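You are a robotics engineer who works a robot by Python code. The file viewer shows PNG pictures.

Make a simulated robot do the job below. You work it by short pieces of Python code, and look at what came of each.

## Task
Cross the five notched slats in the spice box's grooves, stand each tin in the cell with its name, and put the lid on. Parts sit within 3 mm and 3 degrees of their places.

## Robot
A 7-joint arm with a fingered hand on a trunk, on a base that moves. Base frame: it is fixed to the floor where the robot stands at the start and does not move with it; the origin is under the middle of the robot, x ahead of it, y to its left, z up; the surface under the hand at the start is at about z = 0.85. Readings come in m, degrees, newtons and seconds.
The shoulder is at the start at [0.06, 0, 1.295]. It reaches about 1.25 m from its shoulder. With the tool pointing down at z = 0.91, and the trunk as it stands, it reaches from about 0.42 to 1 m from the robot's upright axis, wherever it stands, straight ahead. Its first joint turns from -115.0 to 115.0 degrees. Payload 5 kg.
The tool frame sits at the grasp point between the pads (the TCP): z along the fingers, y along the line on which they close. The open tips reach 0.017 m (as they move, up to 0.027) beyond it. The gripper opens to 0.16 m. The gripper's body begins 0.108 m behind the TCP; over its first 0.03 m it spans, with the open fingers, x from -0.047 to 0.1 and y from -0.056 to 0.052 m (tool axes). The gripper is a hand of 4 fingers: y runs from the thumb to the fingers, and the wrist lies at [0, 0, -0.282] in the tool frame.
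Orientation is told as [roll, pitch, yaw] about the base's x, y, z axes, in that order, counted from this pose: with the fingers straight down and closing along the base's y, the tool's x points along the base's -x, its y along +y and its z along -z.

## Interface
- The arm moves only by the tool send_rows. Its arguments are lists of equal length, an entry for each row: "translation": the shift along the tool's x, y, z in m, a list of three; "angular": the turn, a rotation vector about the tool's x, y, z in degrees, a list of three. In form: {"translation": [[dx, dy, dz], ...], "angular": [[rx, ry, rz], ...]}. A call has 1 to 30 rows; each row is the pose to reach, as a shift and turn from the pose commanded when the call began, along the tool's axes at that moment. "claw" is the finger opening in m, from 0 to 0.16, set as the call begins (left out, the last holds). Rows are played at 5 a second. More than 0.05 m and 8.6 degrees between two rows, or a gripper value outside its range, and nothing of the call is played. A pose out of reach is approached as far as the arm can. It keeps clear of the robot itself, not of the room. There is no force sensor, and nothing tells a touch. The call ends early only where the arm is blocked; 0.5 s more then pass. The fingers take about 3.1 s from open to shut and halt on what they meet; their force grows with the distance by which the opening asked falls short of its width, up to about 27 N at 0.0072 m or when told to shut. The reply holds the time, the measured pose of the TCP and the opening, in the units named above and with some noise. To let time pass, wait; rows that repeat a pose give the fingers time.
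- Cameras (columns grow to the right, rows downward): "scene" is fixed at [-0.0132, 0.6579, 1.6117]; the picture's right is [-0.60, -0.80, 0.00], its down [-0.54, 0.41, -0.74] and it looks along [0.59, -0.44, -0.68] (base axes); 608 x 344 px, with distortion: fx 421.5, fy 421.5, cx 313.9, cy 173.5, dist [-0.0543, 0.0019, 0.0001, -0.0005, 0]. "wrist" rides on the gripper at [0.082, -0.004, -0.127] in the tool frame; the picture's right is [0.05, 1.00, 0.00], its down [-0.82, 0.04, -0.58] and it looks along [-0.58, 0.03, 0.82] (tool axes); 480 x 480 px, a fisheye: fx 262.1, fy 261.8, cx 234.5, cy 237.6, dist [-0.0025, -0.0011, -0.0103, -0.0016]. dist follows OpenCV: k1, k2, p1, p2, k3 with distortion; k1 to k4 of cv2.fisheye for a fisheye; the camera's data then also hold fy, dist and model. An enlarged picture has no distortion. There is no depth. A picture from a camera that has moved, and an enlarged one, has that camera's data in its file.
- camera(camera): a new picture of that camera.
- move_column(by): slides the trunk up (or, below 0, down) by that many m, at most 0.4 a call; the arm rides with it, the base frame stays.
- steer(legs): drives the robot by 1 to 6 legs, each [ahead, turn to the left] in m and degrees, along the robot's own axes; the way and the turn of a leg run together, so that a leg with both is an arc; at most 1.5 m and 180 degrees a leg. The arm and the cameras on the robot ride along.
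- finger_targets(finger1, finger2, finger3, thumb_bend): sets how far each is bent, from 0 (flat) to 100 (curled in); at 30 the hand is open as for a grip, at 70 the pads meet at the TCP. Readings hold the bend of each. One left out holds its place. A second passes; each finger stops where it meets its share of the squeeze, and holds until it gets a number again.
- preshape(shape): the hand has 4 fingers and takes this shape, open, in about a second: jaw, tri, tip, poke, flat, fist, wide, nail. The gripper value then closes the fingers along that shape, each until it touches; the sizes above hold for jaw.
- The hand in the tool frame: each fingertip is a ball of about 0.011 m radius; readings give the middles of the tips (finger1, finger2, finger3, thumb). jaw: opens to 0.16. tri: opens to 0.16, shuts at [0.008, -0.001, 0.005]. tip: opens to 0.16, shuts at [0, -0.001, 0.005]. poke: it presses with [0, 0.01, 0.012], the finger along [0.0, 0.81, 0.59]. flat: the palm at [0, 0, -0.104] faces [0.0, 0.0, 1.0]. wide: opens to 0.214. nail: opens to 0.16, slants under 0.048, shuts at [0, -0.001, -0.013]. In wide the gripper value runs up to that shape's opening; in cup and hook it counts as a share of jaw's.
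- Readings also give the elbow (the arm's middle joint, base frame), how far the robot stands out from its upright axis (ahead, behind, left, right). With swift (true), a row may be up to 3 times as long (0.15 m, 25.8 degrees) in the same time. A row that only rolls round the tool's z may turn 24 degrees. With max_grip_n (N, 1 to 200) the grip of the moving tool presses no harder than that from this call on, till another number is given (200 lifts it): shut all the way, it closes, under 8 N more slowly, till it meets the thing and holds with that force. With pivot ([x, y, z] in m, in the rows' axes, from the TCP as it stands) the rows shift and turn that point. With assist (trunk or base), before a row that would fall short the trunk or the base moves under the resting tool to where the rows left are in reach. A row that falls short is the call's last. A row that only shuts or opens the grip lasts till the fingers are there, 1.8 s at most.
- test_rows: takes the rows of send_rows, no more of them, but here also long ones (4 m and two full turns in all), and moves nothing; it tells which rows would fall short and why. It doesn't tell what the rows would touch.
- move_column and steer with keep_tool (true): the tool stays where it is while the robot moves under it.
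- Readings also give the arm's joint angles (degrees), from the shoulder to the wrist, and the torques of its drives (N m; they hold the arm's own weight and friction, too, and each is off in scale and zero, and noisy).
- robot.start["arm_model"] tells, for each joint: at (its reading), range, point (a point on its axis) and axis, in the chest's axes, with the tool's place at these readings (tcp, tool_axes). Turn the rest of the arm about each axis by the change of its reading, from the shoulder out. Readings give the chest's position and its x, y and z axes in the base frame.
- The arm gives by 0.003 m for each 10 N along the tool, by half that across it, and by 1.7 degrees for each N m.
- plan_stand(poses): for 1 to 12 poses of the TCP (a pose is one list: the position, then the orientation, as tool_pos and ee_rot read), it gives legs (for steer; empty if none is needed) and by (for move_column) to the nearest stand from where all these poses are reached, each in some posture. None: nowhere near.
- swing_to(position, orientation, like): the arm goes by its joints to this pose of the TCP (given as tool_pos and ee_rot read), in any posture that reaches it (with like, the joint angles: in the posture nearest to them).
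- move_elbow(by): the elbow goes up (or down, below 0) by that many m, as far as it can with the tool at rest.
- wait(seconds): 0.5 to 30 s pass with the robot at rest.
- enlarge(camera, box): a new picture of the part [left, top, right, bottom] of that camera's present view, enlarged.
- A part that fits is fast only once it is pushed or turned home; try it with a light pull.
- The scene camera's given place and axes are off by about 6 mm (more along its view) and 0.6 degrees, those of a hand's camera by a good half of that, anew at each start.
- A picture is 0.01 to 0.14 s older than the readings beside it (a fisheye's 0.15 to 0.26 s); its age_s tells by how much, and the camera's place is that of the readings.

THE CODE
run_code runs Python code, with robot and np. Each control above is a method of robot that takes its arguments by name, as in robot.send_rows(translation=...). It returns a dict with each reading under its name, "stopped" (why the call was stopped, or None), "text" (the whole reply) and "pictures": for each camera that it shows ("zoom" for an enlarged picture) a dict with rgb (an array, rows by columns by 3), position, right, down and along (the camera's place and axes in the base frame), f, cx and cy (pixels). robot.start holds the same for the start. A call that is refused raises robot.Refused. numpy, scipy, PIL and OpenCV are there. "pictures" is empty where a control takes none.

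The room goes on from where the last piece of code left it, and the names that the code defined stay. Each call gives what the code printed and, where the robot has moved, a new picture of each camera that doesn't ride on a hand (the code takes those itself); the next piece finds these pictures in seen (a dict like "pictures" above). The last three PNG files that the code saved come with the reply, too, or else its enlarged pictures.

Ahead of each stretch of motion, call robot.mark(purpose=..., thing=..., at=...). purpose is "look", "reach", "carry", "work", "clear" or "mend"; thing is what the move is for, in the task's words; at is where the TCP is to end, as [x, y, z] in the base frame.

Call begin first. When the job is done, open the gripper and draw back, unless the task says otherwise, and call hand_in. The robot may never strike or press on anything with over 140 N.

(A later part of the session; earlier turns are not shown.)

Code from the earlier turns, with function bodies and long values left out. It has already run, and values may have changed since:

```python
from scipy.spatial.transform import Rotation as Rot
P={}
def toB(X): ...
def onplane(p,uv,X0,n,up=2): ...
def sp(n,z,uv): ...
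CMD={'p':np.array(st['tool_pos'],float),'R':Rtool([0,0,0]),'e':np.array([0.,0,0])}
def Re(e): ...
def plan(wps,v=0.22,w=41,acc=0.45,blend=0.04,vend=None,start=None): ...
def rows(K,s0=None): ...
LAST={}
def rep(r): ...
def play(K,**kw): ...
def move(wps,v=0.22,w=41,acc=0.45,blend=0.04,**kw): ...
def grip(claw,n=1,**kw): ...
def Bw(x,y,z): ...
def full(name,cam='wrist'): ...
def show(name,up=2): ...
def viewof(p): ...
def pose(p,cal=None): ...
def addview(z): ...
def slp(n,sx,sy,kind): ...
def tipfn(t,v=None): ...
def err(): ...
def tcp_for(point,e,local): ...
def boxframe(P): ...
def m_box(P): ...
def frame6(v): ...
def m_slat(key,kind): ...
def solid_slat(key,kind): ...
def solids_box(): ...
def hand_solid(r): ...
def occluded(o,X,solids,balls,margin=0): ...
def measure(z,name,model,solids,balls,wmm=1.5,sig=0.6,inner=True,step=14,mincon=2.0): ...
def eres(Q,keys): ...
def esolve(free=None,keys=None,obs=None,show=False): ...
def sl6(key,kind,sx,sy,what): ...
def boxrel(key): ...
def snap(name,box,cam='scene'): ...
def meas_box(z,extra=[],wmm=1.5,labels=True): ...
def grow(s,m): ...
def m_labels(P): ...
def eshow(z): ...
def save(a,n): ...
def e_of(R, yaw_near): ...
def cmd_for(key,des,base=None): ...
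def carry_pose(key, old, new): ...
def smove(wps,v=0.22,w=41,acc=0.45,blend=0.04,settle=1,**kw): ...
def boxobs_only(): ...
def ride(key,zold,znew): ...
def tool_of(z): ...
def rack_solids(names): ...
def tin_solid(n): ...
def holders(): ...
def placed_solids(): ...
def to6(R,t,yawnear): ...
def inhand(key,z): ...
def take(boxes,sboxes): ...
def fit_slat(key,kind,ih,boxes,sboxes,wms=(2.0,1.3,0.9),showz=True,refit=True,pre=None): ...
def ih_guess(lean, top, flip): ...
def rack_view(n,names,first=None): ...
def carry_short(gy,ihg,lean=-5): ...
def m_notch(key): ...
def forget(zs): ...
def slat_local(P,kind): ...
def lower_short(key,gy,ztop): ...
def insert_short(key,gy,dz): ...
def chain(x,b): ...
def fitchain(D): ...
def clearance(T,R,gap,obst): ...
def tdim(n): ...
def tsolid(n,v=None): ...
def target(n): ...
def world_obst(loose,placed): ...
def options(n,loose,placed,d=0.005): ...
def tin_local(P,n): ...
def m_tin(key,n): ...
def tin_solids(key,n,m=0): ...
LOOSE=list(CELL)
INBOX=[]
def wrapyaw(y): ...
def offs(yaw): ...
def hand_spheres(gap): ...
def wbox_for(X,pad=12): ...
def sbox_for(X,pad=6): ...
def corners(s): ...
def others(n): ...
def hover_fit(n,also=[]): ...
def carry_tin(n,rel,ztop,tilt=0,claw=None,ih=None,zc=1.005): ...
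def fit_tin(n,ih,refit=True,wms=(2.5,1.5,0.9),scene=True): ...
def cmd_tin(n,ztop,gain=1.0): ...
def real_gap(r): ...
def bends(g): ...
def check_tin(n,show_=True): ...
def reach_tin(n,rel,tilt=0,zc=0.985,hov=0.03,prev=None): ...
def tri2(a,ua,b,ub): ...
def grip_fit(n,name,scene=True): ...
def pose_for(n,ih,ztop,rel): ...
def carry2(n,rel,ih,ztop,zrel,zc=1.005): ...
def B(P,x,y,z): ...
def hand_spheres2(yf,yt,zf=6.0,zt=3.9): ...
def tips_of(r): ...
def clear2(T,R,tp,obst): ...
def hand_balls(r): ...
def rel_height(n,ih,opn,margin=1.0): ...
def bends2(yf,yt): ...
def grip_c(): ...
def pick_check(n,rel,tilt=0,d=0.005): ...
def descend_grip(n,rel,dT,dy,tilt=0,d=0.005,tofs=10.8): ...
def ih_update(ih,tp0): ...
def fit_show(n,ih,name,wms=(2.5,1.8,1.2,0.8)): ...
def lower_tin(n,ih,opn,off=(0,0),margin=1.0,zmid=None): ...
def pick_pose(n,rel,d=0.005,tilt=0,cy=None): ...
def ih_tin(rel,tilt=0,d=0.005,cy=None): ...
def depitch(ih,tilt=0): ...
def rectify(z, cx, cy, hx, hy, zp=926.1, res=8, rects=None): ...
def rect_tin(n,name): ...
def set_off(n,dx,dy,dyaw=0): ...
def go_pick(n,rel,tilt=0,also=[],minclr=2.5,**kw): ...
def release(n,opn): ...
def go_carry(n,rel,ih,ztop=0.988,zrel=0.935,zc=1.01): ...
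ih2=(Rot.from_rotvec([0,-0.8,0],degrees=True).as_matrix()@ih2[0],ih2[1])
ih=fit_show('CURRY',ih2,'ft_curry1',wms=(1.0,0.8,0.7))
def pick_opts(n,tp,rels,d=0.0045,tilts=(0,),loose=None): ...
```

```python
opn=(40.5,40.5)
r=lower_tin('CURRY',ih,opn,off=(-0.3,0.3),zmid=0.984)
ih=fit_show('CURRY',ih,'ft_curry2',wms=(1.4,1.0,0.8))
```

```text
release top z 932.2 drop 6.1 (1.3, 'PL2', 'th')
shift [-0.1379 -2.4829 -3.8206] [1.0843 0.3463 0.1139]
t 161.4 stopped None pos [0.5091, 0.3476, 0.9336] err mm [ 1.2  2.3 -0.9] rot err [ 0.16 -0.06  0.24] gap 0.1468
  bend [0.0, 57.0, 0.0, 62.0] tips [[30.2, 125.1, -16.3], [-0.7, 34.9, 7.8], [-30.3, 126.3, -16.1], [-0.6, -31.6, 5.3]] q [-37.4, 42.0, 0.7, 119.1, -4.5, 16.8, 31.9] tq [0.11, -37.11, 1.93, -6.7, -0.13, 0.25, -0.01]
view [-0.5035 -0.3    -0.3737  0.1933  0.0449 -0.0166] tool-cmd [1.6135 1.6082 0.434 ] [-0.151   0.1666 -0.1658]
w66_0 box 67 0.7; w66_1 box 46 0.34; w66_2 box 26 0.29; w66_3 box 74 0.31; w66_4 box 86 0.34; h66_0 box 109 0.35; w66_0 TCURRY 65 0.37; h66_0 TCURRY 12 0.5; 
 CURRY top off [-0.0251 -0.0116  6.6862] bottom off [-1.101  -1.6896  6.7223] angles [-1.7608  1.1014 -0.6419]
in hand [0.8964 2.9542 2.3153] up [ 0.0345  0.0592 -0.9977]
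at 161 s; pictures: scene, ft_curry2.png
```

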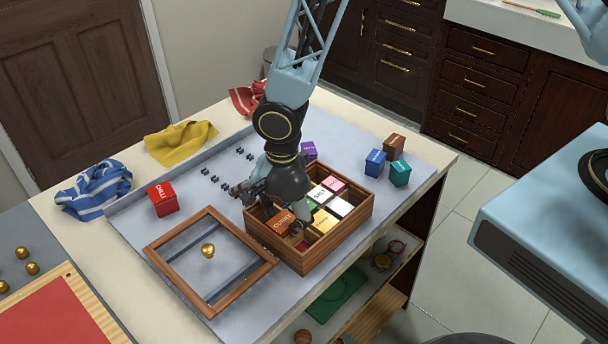

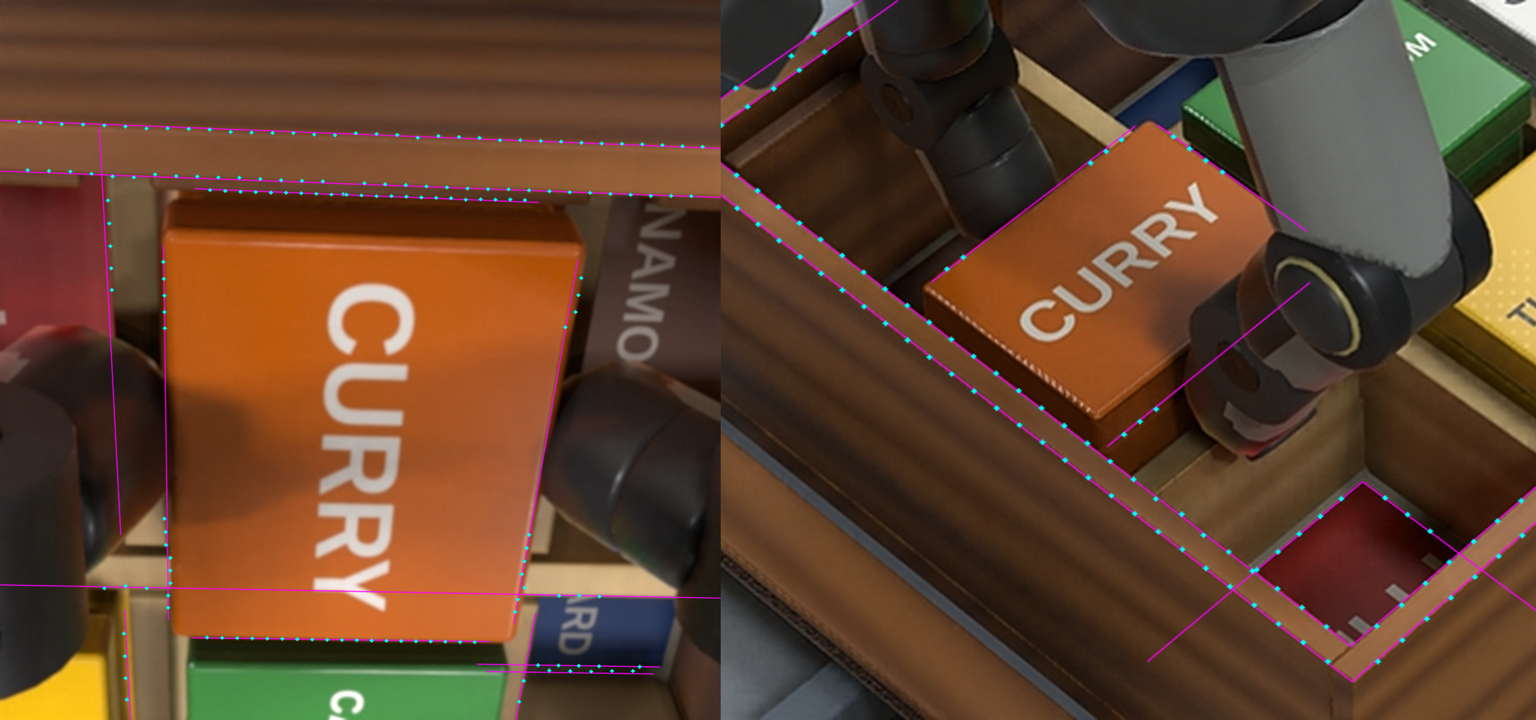

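```python
release('CURRY',opn)
```

```text
t 162.6 stopped None pos [0.509, 0.3476, 0.934] err mm [ 1.1  2.3 -0.5] rot err [ 0.16 -0.06  0.24] gap 0.156
  bend [0.0, 55.0, 0.0, 56.0] tips [[30.2, 125.1, -16.3], [-0.3, 41.0, 7.0], [-30.3, 126.3, -16.1], [-0.2, -40.8, 3.8]] q [-37.4, 41.9, 0.7, 119.1, -4.5, 16.8, 31.9] tq [0.48, -36.61, 1.3, -6.01, -0.15, 0.33, -0.04]
0.05980000000000001
tool-cmd [ 1.5996  1.6086 -0.3036] tcp z 0.9342414354699723
w67_0 TCURRY 69 0.67; h67_0 TCURRY 25 0.43; 
 CURRY OFF [-0.0188 -0.5019  1.0341] angles [-0.0081  0.0125 -0.9808]
at 163 s; pictures: scene, rc_curry.png
```

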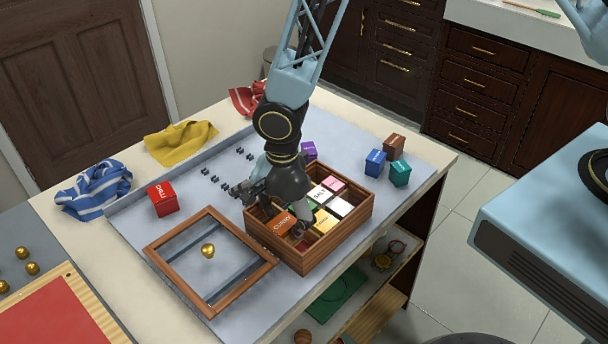

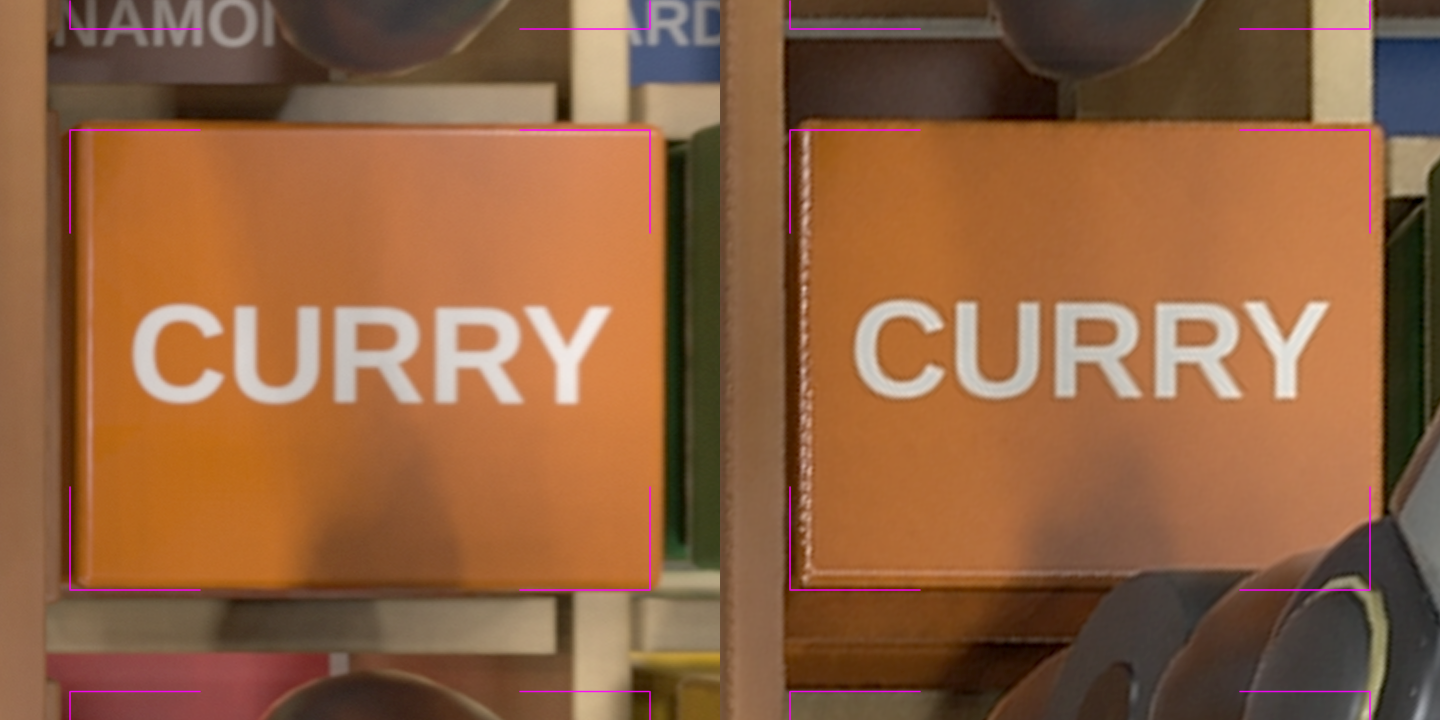

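```python
set_off('CURRY',0.5,-1.1,-0.4)
dT,dy=go_pick('MUSTARD',0,also=['CINNAMON','FENNEL'])
```

```text
MUSTARD [0.5614 0.0261 0.9193] [  -2.5       0.     -156.5342] [(5.1, 'CINNAMON', 'f2'), (40.6, 'FENNEL', 'th'), (53.6, 'box', 'th')]
rows 17
t 166.1 stopped None pos [0.5601, 0.0268, 0.9484] err mm [-0.3  0.9 -1.5] rot err [0.1  0.09 0.27] gap 0.1561
  bend [0.0, 55.0, 0.0, 56.0] tips [[30.2, 125.1, -16.3], [-0.3, 41.0, 7.0], [-30.3, 126.3, -16.1], [-0.2, -40.8, 3.8]] q [-14.0, 38.1, -11.1, 127.8, 18.5, 14.7, 54.1] tq [0.64, -33.19, -0.89, -5.58, -0.17, 0.38, -0.25]
MUSTARD moved [-0.7834 -0.8703  0.0341] -0.549284099162555 res 0.9919208066109224
CINNAMON moved [-0.8104 -1.4194 -0.0015] -0.6714110807866901 res 0.35561809730985283
FENNEL moved [-0.7724 -0.6573 -0.0021] -0.25813995158814934 res 0.5084032170995414
tool-cmd [-0.6986  1.2026 -1.1586] [ 0.2379  0.2411 -0.1977]
MUSTARD [0.5606 0.0252 0.9193] [  -2.5       0.     -157.0835] w 0.05 gap 0.05980000000000001 [(5.6, 'CINNAMON', 'f2'), (40.8, 'FENNEL', 'th'), (54.1, 'box', 'th')]
at 166 s; pictures: scene, hv_mustard.png
```

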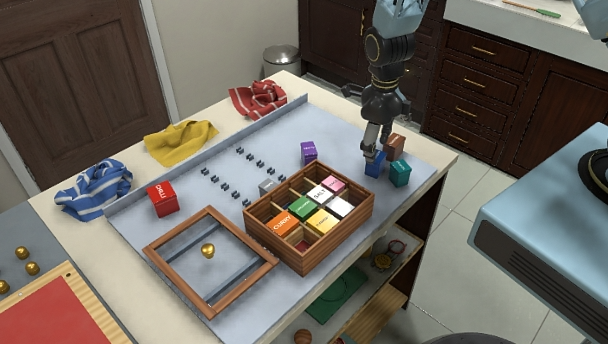

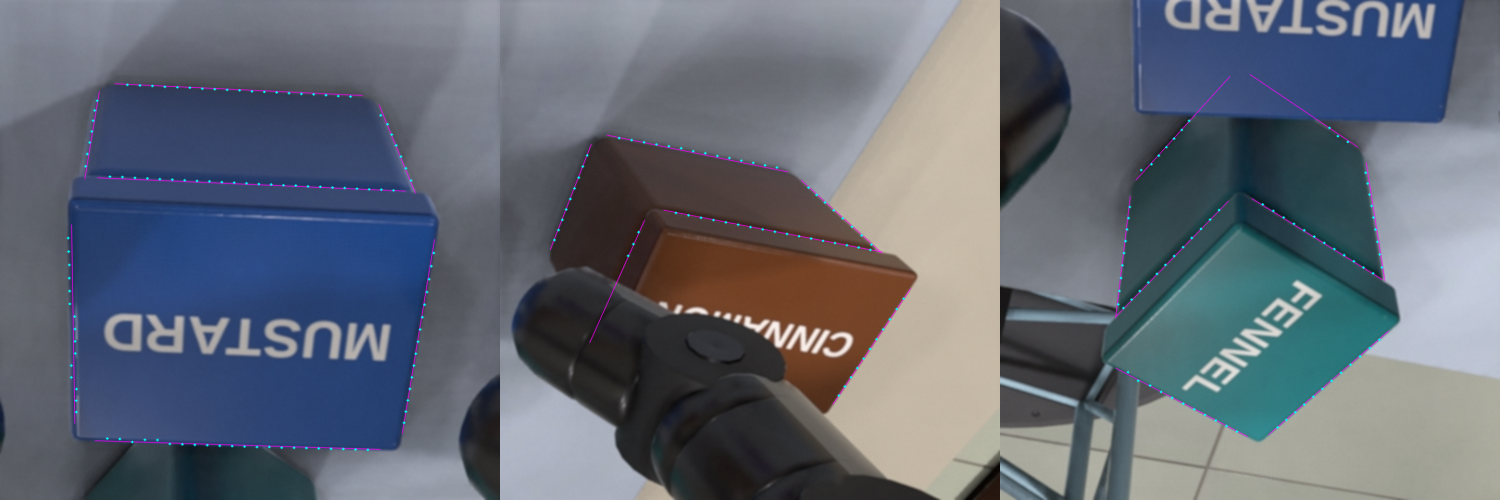

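```python
ihn=ih_tin(0,d=0.0045)
r,w=descend_grip('MUSTARD',0,dT,dy,d=0.0045,tofs=9.2)
ih=grip_fit('MUSTARD','gf_mustard');print(ihn)
```

```text
t 167.4 stopped None pos [0.5613, 0.0234, 0.9195] err mm [-0.  -0.6 -0.6] rot err [ 0.1  -0.    0.01] gap 0.1561
  bend [0.0, 55.0, 0.0, 56.0] tips [[30.2, 125.1, -16.3], [-0.3, 41.0, 7.0], [-30.3, 126.3, -16.1], [-0.2, -40.8, 3.8]] q [-12.2, 41.5, -9.2, 127.0, 19.3, 11.9, 53.2] tq [1.18, -34.64, -0.5, -5.43, -0.25, 0.14, 0.02]
t 168.6 stopped None pos [0.5613, 0.0237, 0.92] err mm [-0.  -0.3 -0.1] rot err [ 0.1  -0.    0.01] gap 0.1501
  bend [0.0, 57.0, 0.0, 60.0] tips [[30.2, 125.1, -16.3], [-0.3, 36.2, 6.7], [-30.3, 126.3, -16.1], [0.2, -33.6, 5.1]] q [-12.2, 41.4, -9.3, 127.1, 19.3, 11.9, 53.3] tq [0.45, -34.55, -1.59, -4.44, -0.22, 0.2, 0.0]
real gap 47.800000000000004 w 50.0 centre 0.09999999999999787 -> 1.3000000000000007
w69_0 TMUSTARD 99 0.35; h69_0 TMUSTARD 32 1.13; 
moved [ 0.5709  0.6503 -0.4844] [-0.0211 -0.3763 -0.0303]
in hand [1.0915 1.927  1.2467] up [ 0.005   0.0399 -0.9992]
(array([[-1.    ,  0.    ,  0.    ],
       [ 0.    ,  0.999 ,  0.0436],
       [ 0.    ,  0.0436, -0.999 ]]), array([0.0004, 0.0019, 0.0015]))
at 169 s; pictures: scene, gf_mustard.png
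```

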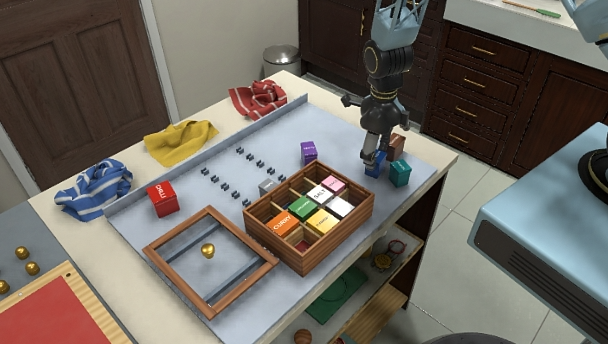

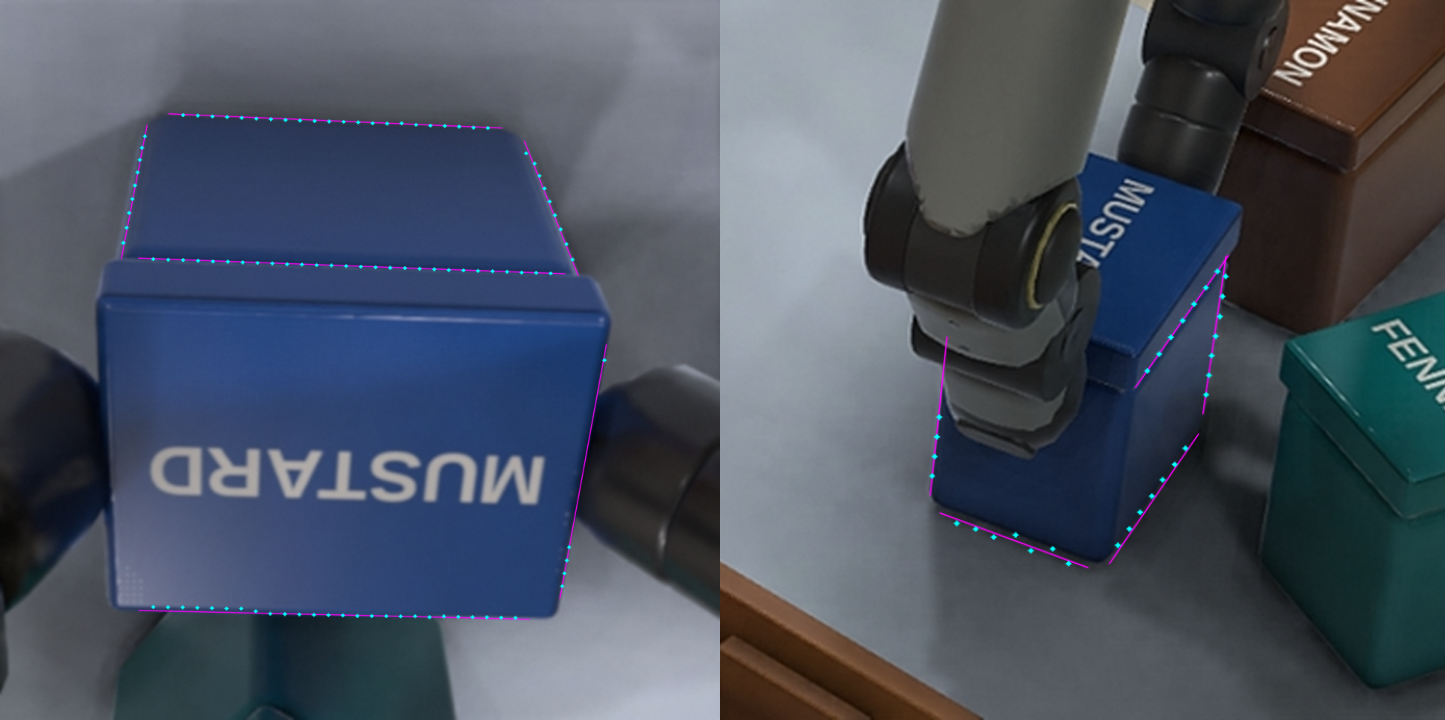

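```python
def offs(yaw): return np.array([0.001,0.0018,-0.0005]) if BOXSIDE[0] else np.array([0.0004,0.0008,-0.0006])
BOXSIDE=[True]
ih=depitch(ih)
ih=go_carry('MUSTARD',0,ih)
```

```text
rows 28 hover [0.5755 0.2911 0.9897] [-2.2881 -0.     10.5294]
t 174.3 stopped None pos [0.5764, 0.2921, 0.9893] err mm [ 0.9  1.  -0.4] rot err [-0.11 -0.22  0.52] gap 0.1489
  bend [0.0, 57.0, 0.0, 60.0] tips [[30.2, 125.1, -16.3], [0.3, 36.9, 8.2], [-30.3, 126.3, -16.1], [0.3, -34.2, 3.8]] q [-5.8, 41.6, 28.2, 115.2, -33.2, 30.1, -43.1] tq [1.53, -37.28, 7.35, -8.13, -0.09, 0.21, -0.08]
0.0491
in-hand shift 0.05000000000000071 0.09999999999999964 2.2509923453280236
view [-1.0009 -0.4516 -0.9026 -0.4496 -0.779   2.9155] tool-cmd [ 0.5502  1.7909 -0.7143] [ 0.129  -0.2988 -0.4078]
w70_1 box 112 0.19; w70_2 box 76 0.81; w70_3 box 71 1.01; w70_4 box 8 0.6; h70_0 box 55 0.34; w70_0 TMUSTARD 105 0.65; h70_0 TMUSTARD 44 1.65; 
 MUSTARD top off [-1.2195  1.1394 62.3575] bottom off [-0.1702  0.2421 62.3748] angles [-0.937  -1.0914  0.1115]
in hand [1.8865 3.0107 0.6111] up [ 0.0136  0.0574 -0.9983]
at 174 s; pictures: scene, ft_mustard.png
```

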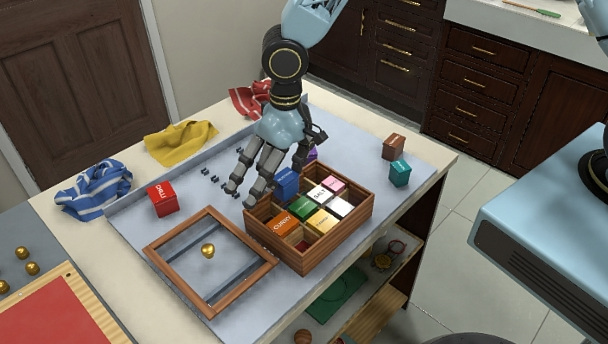

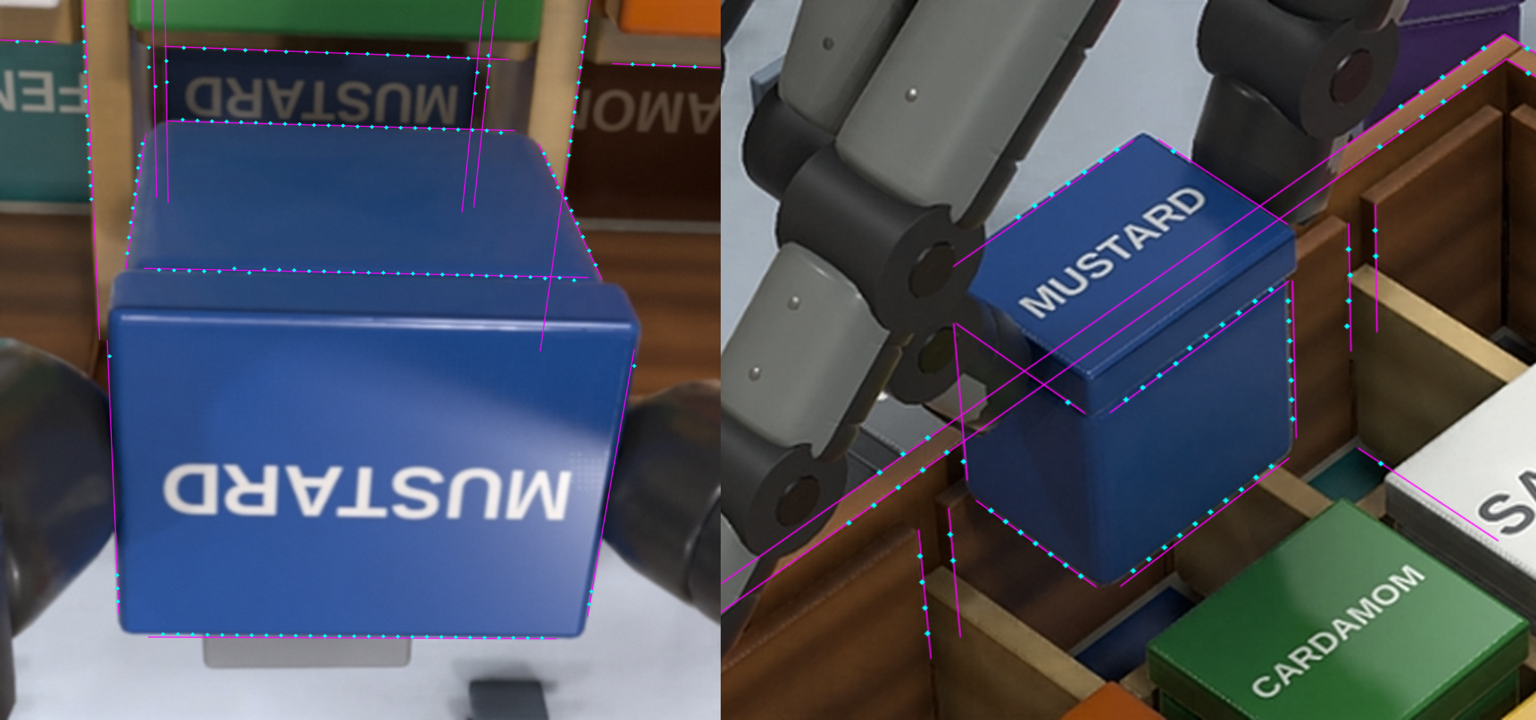

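```python
opn=(41,38.5)
r=lower_tin('MUSTARD',ih,opn,off=(0,0),zmid=0.984)
ih=fit_show('MUSTARD',ih,'ft_mustard2',wms=(1.4,1.0,0.8))
```

```text
release top z 932.2 drop 6.1 (1.2, 'PS2', 'th')
shift [ 1.4198 -0.9218 -4.554 ] [-0.9393  1.0897 -0.1332]
t 176.0 stopped None pos [0.5776, 0.2914, 0.9339] err mm [0.7 1.2 0.6] rot err [ 0.13 -0.29  0.01] gap 0.1489
  bend [0.0, 57.0, 0.0, 60.0] tips [[30.2, 125.1, -16.3], [0.3, 36.9, 8.2], [-30.3, 126.3, -16.1], [0.3, -34.2, 3.8]] q [-7.5, 47.2, 25.2, 113.7, -35.3, 26.4, -42.7] tq [-0.41, -38.26, 6.34, -7.22, -0.18, 0.07, 0.07]
view [-0.6671  0.4558  0.291  -0.0722 -0.1024  1.2435] tool-cmd [1.2546 1.7409 1.2472] [-0.0656 -0.297   0.0955]
w71_0 box 32 0.53; w71_1 box 69 0.33; w71_2 box 109 0.65; w71_4 box 36 0.36; h71_0 box 43 0.28; w71_0 TMUSTARD 70 0.3; h71_0 TMUSTARD 18 0.49; 
 MUSTARD top off [ 1.1713 -0.2346  7.376 ] bottom off [ 0.2986 -0.3613  7.383 ] angles [-0.127   0.9098  0.3161]
in hand [1.3732 2.9413 1.267 ] up [-0.0018  0.0565 -0.9984]
at 176 s; pictures: scene, ft_mustard2.png
```

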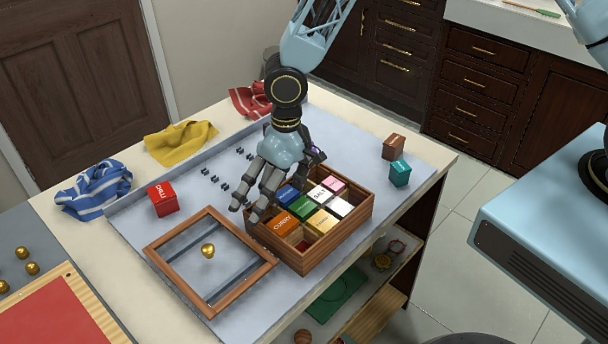

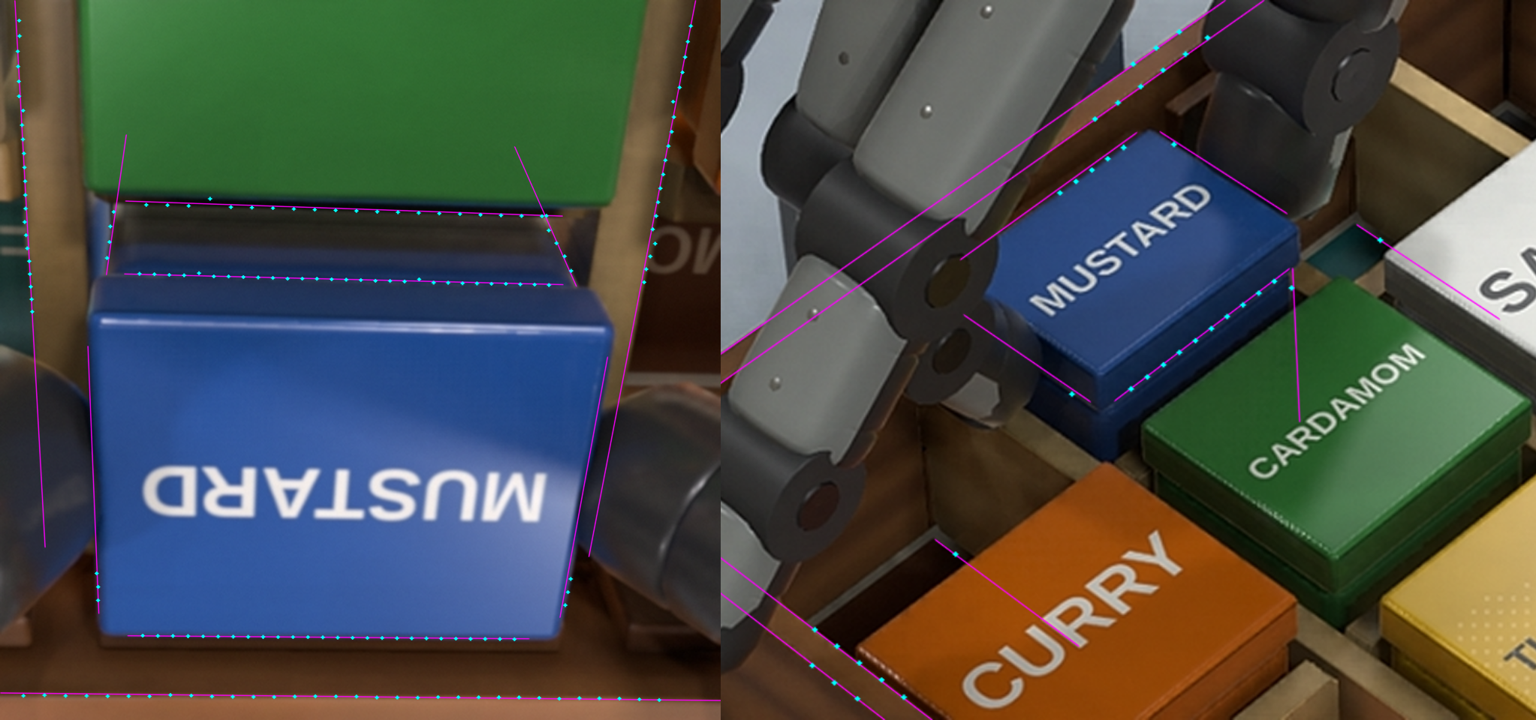

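```python
release('MUSTARD',opn)
```

```text
t 176.9 stopped None pos [0.5777, 0.2914, 0.9341] err mm [0.8 1.2 0.8] rot err [ 0.13 -0.29  0.01] gap 0.1573
  bend [0.0, 55.0, 0.0, 56.0] tips [[30.2, 125.1, -16.3], [0.2, 40.5, 7.8], [-30.3, 126.3, -16.1], [-0.2, -41.9, 4.2]] q [-7.5, 47.2, 25.2, 113.7, -35.3, 26.3, -42.7] tq [-0.07, -37.72, 7.41, -6.28, -0.03, 0.26, 0.04]
0.0604
tool-cmd [1.4219 2.1057 0.2642] tcp z 0.9335790118041378
w72_0 TMUSTARD 76 0.49; h72_0 TMUSTARD 34 0.8; 
 MUSTARD OFF [1.0325 0.0197 1.1157] angles [-0.0387  0.0151  0.5653]
at 177 s; pictures: scene, rc_mustard.png
```

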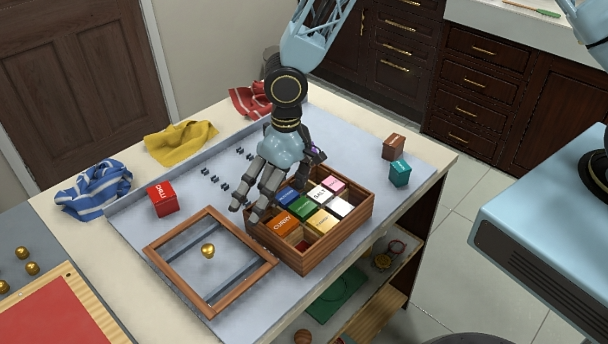

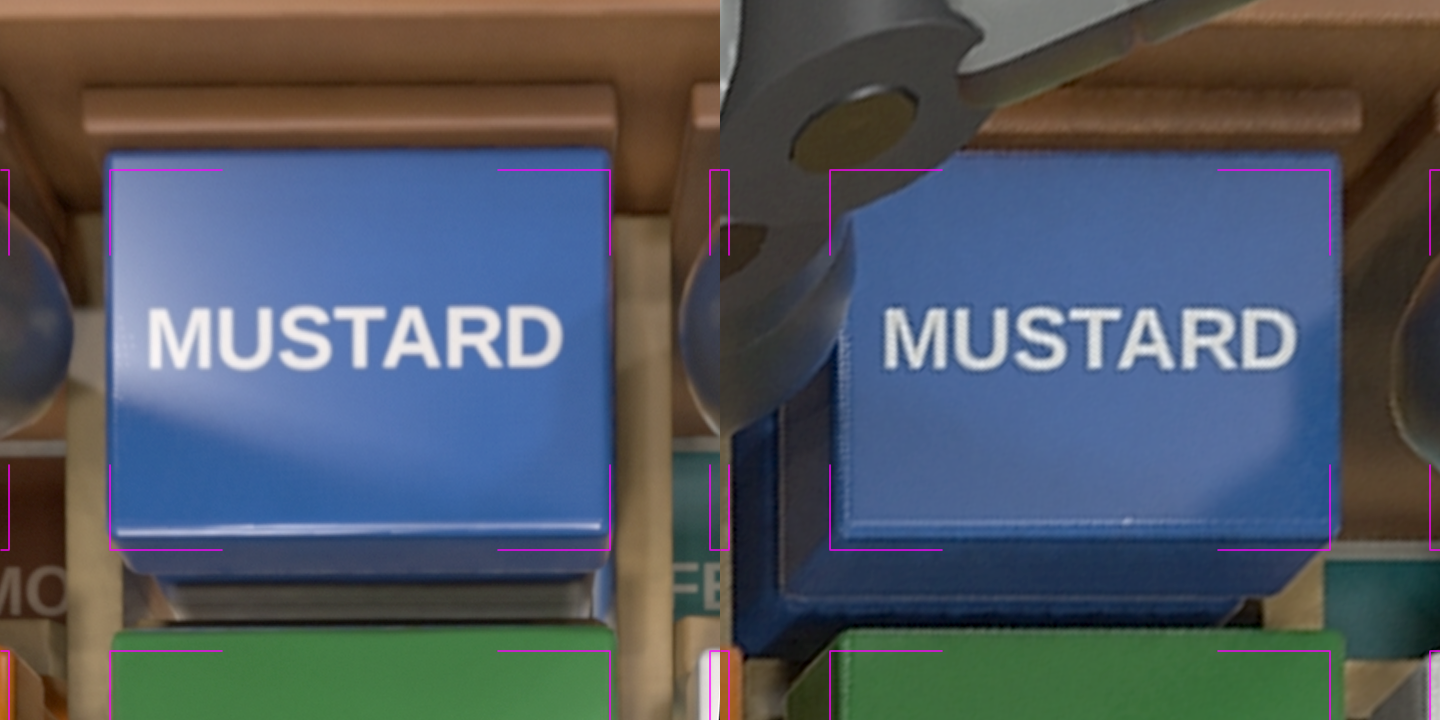

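```python
set_off('MUSTARD',1.4,-0.2,0.3)
rectify.__defaults__=(926.8,8,None)
BOXSIDE[0]=False
dT,dy=go_pick('FENNEL',0)
```

```text
FENNEL [0.4947 0.0007 0.9194] [  -2.5       0.     -102.9578] [(11.0, 'CINNAMON', 'f3'), (109.5, 'box', 'th'), (109.5, 'box', 'th')]
rows 21
t 181.2 stopped None pos [0.4935, 0.0021, 0.9473] err mm [-0.8  2.2 -2.7] rot err [-0.    0.18  0.35] gap 0.1567
  bend [0.0, 55.0, 0.0, 56.0] tips [[30.2, 125.1, -16.3], [-0.2, 41.2, 6.9], [-30.3, 126.3, -16.1], [0.0, -40.6, 3.5]] q [-1.3, 34.6, -0.9, 137.9, 1.1, 5.2, 12.7] tq [1.13, -31.13, 0.66, -3.77, -0.32, 0.25, -0.06]
FENNEL moved [0.4798 1.1923 0.6638] 0.609034539852095 res 0.9912231228309273
tool-cmd [-1.4503  1.9097 -1.3707] [ 0.191   0.2365 -0.1628]
FENNEL [0.4942 0.0021 0.92  ] [  -2.5       0.     -102.3488] w 0.042 gap 0.0598 [(11.9, 'CINNAMON', 'f3'), (108.9, 'box', 'th'), (108.9, 'box', 'th')]
at 181 s; pictures: scene, hv_fennel.png
```

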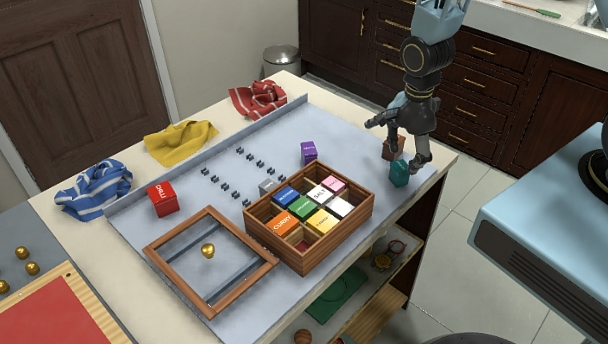

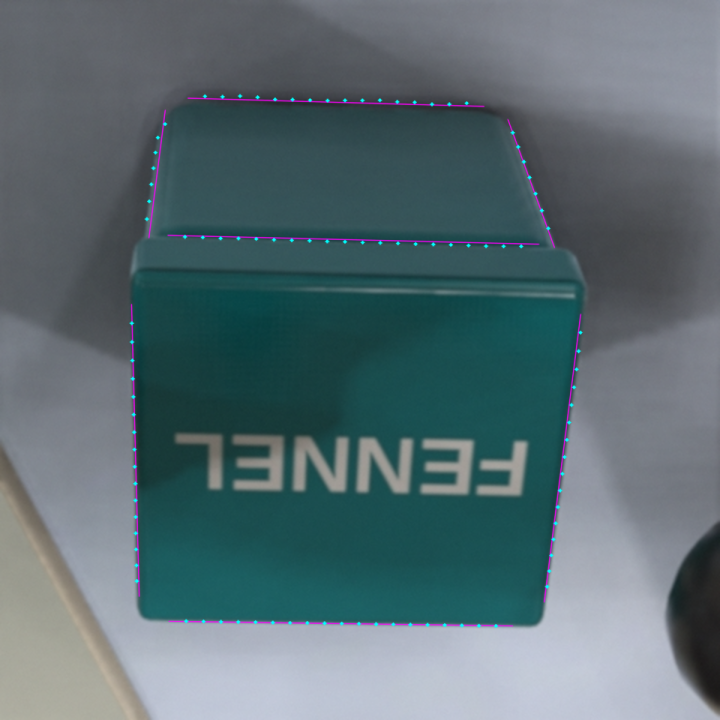

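```python
def descend_grip(n,rel,dT,dy,tilt=0,d=0.0045,tofs=9.2):
    cy=grip_c();des,e,w=pick_pose(n,rel,d,tilt=tilt);e[2]=CMD['e'][2]+((e[2]-dy-CMD['e'][2]+180)%360-180)
    p1=des-np.r_[dT[:2],0.7*dT[2]]
    r=smove([(p1+[0,0,0.018],e),(p1,e)],v=0.07,w=20,blend=0.01,settle=0)
    r=robot.finger_targets(**bends2(w*500+cy*1000-2,w*500-cy*1000+tofs));rep(r);print('real gap',real_gap(r)*1000,'w',w*1000,'centre',cy*1000,'->',grip_c()*1000)
    return r,w
ihn=ih_tin(0,d=0.0045)
r,w=descend_grip('FENNEL',0,dT,dy)
ih=grip_fit('FENNEL','gf_fennel');print(ihn)
```

```text
t 182.1 stopped None pos [0.4969, 0.002, 0.9202] err mm [ 1.3  1.8 -1.2] rot err [0.2  0.17 0.62] gap 0.1567
  bend [0.0, 55.0, 0.0, 56.0] tips [[30.2, 125.1, -16.3], [-0.2, 41.2, 6.9], [-30.3, 126.3, -16.1], [0.0, -40.6, 3.5]] q [-1.1, 38.6, -0.7, 136.9, 0.9, 2.2, 12.3] tq [0.79, -33.17, 0.65, -1.73, -0.15, 0.21, -0.06]
t 183.4 stopped None pos [0.4965, 0.0018, 0.9203] err mm [ 0.9  1.6 -1.1] rot err [ 0.   -0.03  0.61] gap 0.1469
  bend [0.0, 59.0, 0.0, 61.0] tips [[30.2, 125.1, -16.3], [-0.4, 32.1, 8.2], [-30.3, 126.3, -16.1], [-0.1, -30.8, 3.8]] q [-1.1, 38.5, -0.7, 137.0, 0.9, 2.1, 12.4] tq [0.48, -31.44, 1.88, -3.47, -0.2, 0.26, 0.03]
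real gap 40.9 w 42.0 centre 0.30000000000000426 -> 0.6499999999999968
w74_0 TFENNEL 88 0.6; h74_0 TFENNEL 39 0.95; 
moved [ 0.7832 -1.9919 -0.098 ] [-0.2397  0.6827 -0.2333]
in hand [-0.2725  1.6065  2.2817] up [-0.0106  0.0447 -0.9989]
(array([[-1.    ,  0.    ,  0.    ],
       [ 0.    ,  0.999 ,  0.0436],
       [ 0.    ,  0.0436, -0.999 ]]), array([0.0004, 0.0021, 0.0015]))
at 183 s; pictures: scene, gf_fennel.png
```

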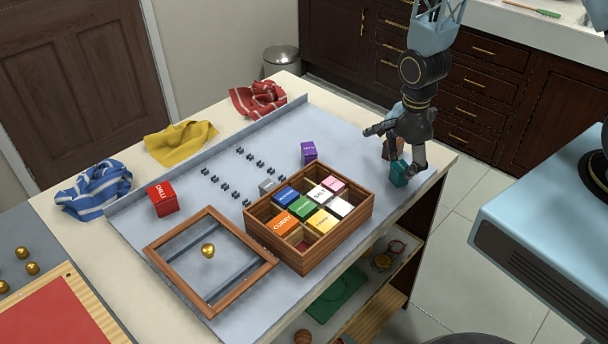

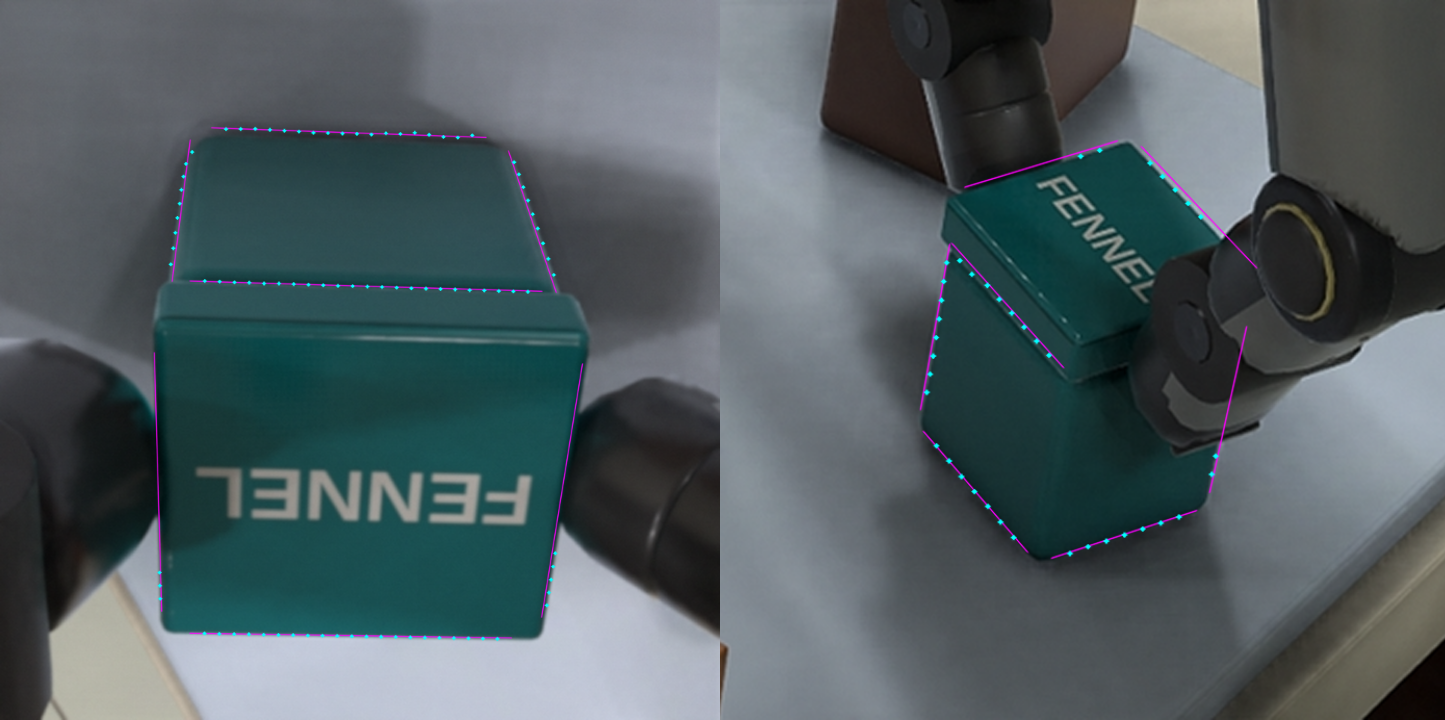

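```python
BOXSIDE[0]=True
ih=depitch(ih);ih=(ih[0],ih[1]+[0.0004,0.0008,-0.0004])
ih=go_carry('FENNEL',0,ih,zrel=0.944)
```

```text
rows 21 hover [0.5846 0.2353 0.9903] [-2.5613  0.     10.2279]
t 187.7 stopped None pos [0.585, 0.2362, 0.9895] err mm [ 0.4  0.9 -0.8] rot err [-0.14 -0.02  0.53] gap 0.146
  bend [0.0, 59.0, 0.0, 60.0] tips [[30.2, 125.1, -16.3], [-0.4, 32.1, 8.2], [-30.3, 126.3, -16.1], [0.4, -30.8, 3.0]] q [0.0, 40.7, 28.3, 117.5, -33.5, 28.9, -47.7] tq [-0.09, -35.06, 6.14, -8.12, -0.27, 0.12, 0.01]
0.0409
in-hand shift 0.0 -0.39999999999999947 0.7244935558106558
view [-1.4529 -0.2711 -0.9978 -0.25    0.959   0.5481] tool-cmd [ 1.275   2.0824 -0.0162] [ 0.0356 -0.152  -0.4338]
w75_1 box 84 0.14; w75_2 box 98 0.33; w75_3 box 103 0.15; w75_4 box 12 0.25; h75_0 box 56 0.19; w75_0 TFENNEL 93 0.89; h75_0 TFENNEL 36 0.32; 
 FENNEL top off [ 0.4581 -0.2206 63.0262] bottom off [ 0.7159 -1.9283 63.0533] angles [-1.7791 -0.2694 -0.0264]
in hand [0.0085 1.9863 1.2201] up [ 0.0022  0.0758 -0.9971]
at 188 s; pictures: scene, ft_fennel.png
```

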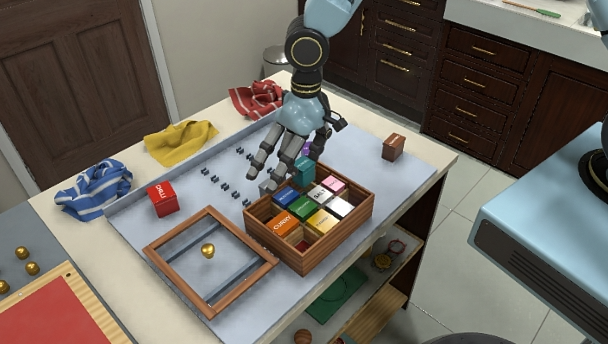

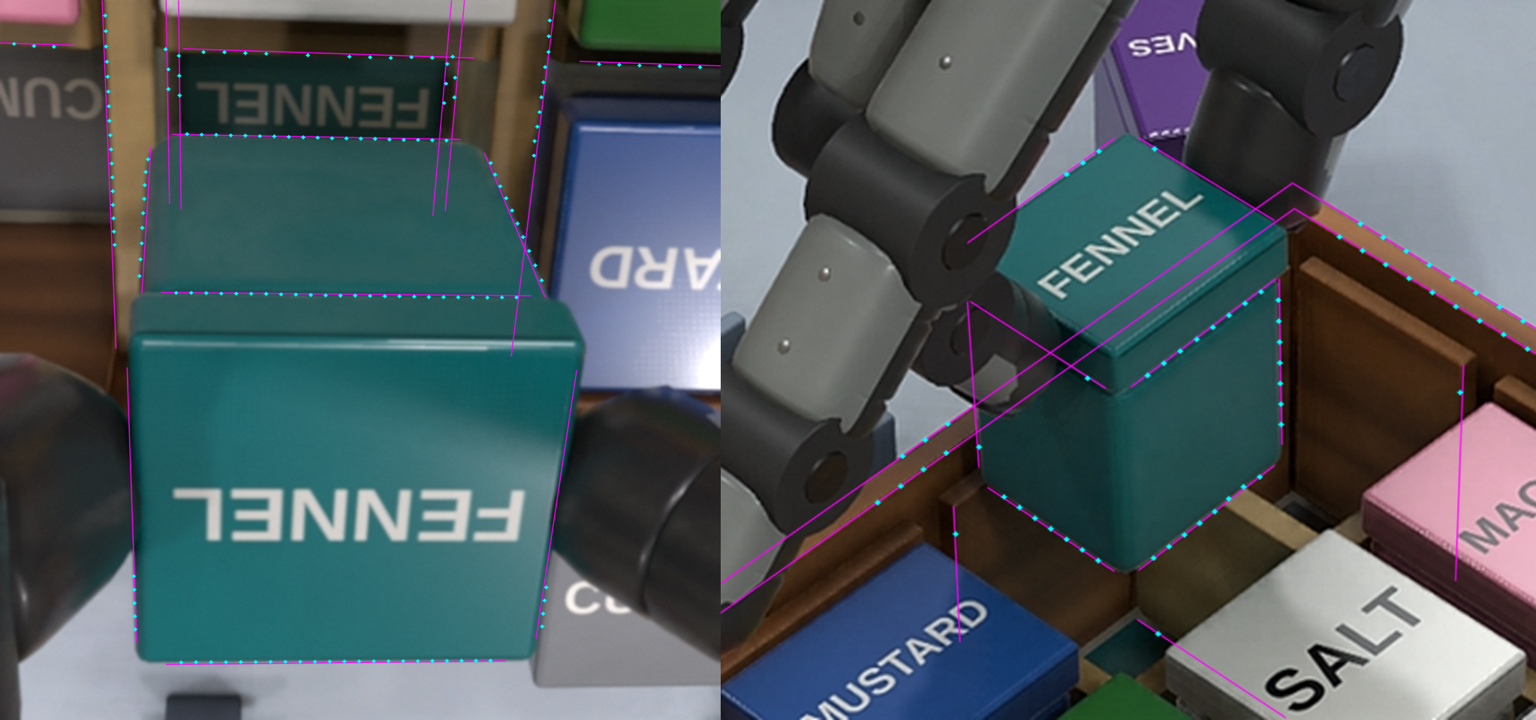

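```python
opn=(37,36)
r=lower_tin('FENNEL',ih,opn,off=(-0.5,0.3),zmid=0.984)
ih=fit_show('FENNEL',ih,'ft_fennel2',wms=(1.4,1.0,0.8))
```

```text
release top z 943.2 drop 17.1 (1.4, 'in MUSTARD', 'f2')
shift [-1.0227  0.3085 -5.239 ] [-1.779   0.2705  0.0203]
t 189.6 stopped None pos [0.5831, 0.2362, 0.9441] err mm [-0.5  0.6 -0.1] rot err [-0.06 -0.08  0.15] gap 0.1477
  bend [0.0, 59.0, 0.0, 61.0] tips [[30.2, 125.1, -16.3], [0.4, 31.3, 7.7], [-30.3, 126.3, -16.1], [0.0, -31.3, 4.6]] q [-1.0, 45.2, 26.0, 117.1, -35.4, 24.3, -47.5] tq [-0.21, -36.97, 7.03, -5.64, -0.11, 0.11, 0.11]
view [ 0.3196 -0.0276 -1.1962  0.4021 -1.488   1.1777] tool-cmd [ 0.8472  1.8248 -0.3543] [-0.0056 -0.126  -0.212 ]
w76_0 box 38 0.56; w76_1 box 73 0.14; w76_2 box 111 0.48; w76_3 box 23 0.15; w76_4 box 22 0.14; h76_0 box 61 0.08; w76_0 TFENNEL 64 0.46; h76_0 TFENNEL 14 1.26; 
 FENNEL top off [-1.2602 -0.6512 16.3952] bottom off [-0.7243  1.2602 16.431 ] angles [ 1.984  -0.5849  0.7665]
in hand [0.2899 1.1904 1.4782] up [ 0.0122  0.0405 -0.9991]
at 190 s; pictures: scene, ft_fennel2.png
```

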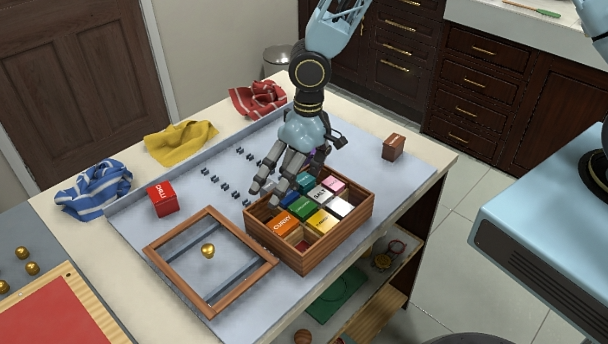

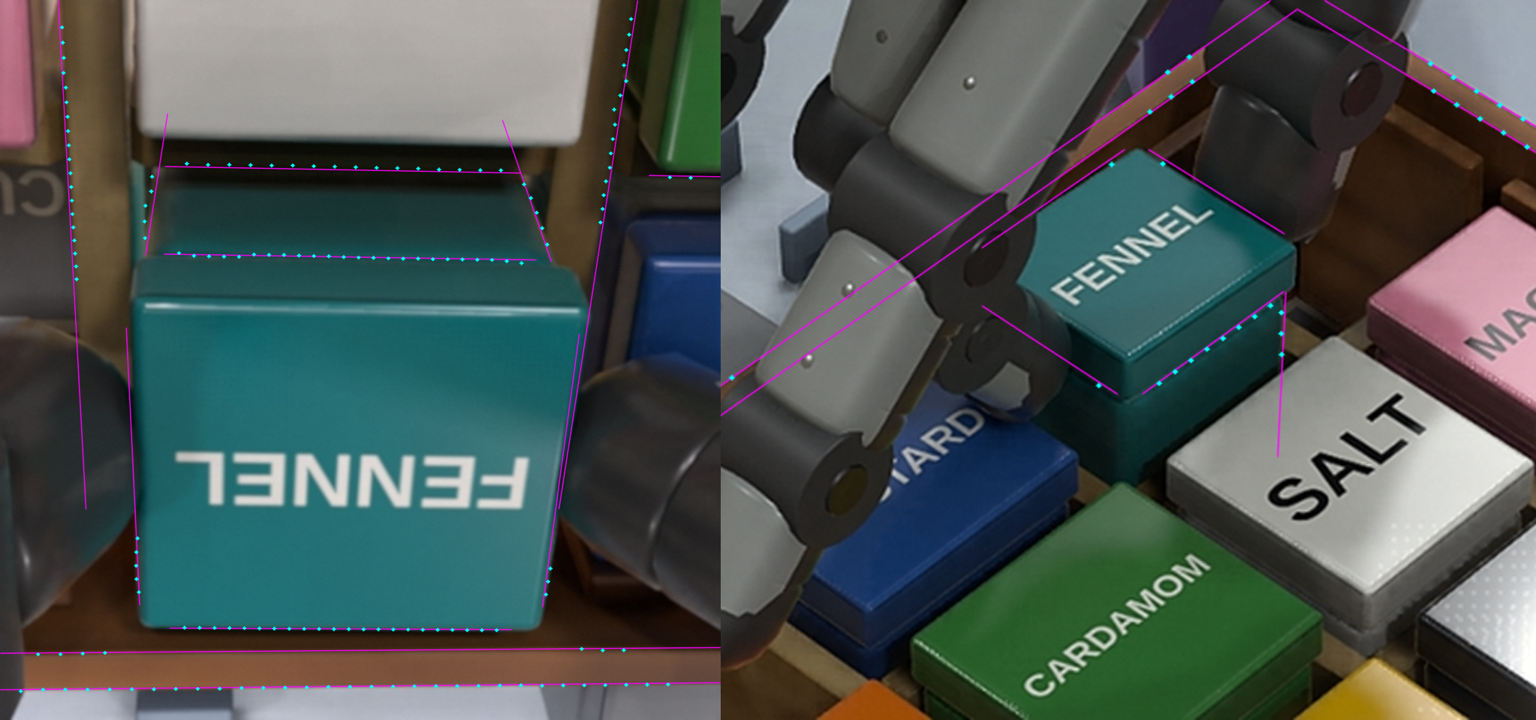

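```python
release('FENNEL',opn)
```

```text
t 190.7 stopped None pos [0.5832, 0.2362, 0.9442] err mm [-0.4  0.6 -0. ] rot err [-0.06 -0.08  0.15] gap 0.1529
  bend [0.0, 56.0, 0.0, 57.0] tips [[30.2, 125.1, -16.3], [-0.1, 37.7, 7.3], [-30.3, 126.3, -16.1], [0.6, -38.0, 3.4]] q [-1.0, 45.2, 25.9, 117.1, -35.4, 24.3, -47.4] tq [0.37, -36.38, 6.69, -7.1, -0.06, 0.22, -0.01]
0.05369999999999999
tool-cmd [ 1.0325  1.7432 -0.4627] tcp z 0.9437705686978578
w77_0 TFENNEL 80 0.55; h77_0 TFENNEL 29 0.28; 
 FENNEL OFF [-0.8707  0.4517  0.1157] angles [ 0.0124 -0.0594  0.315 ]
at 191 s; pictures: scene, rc_fennel.png
```

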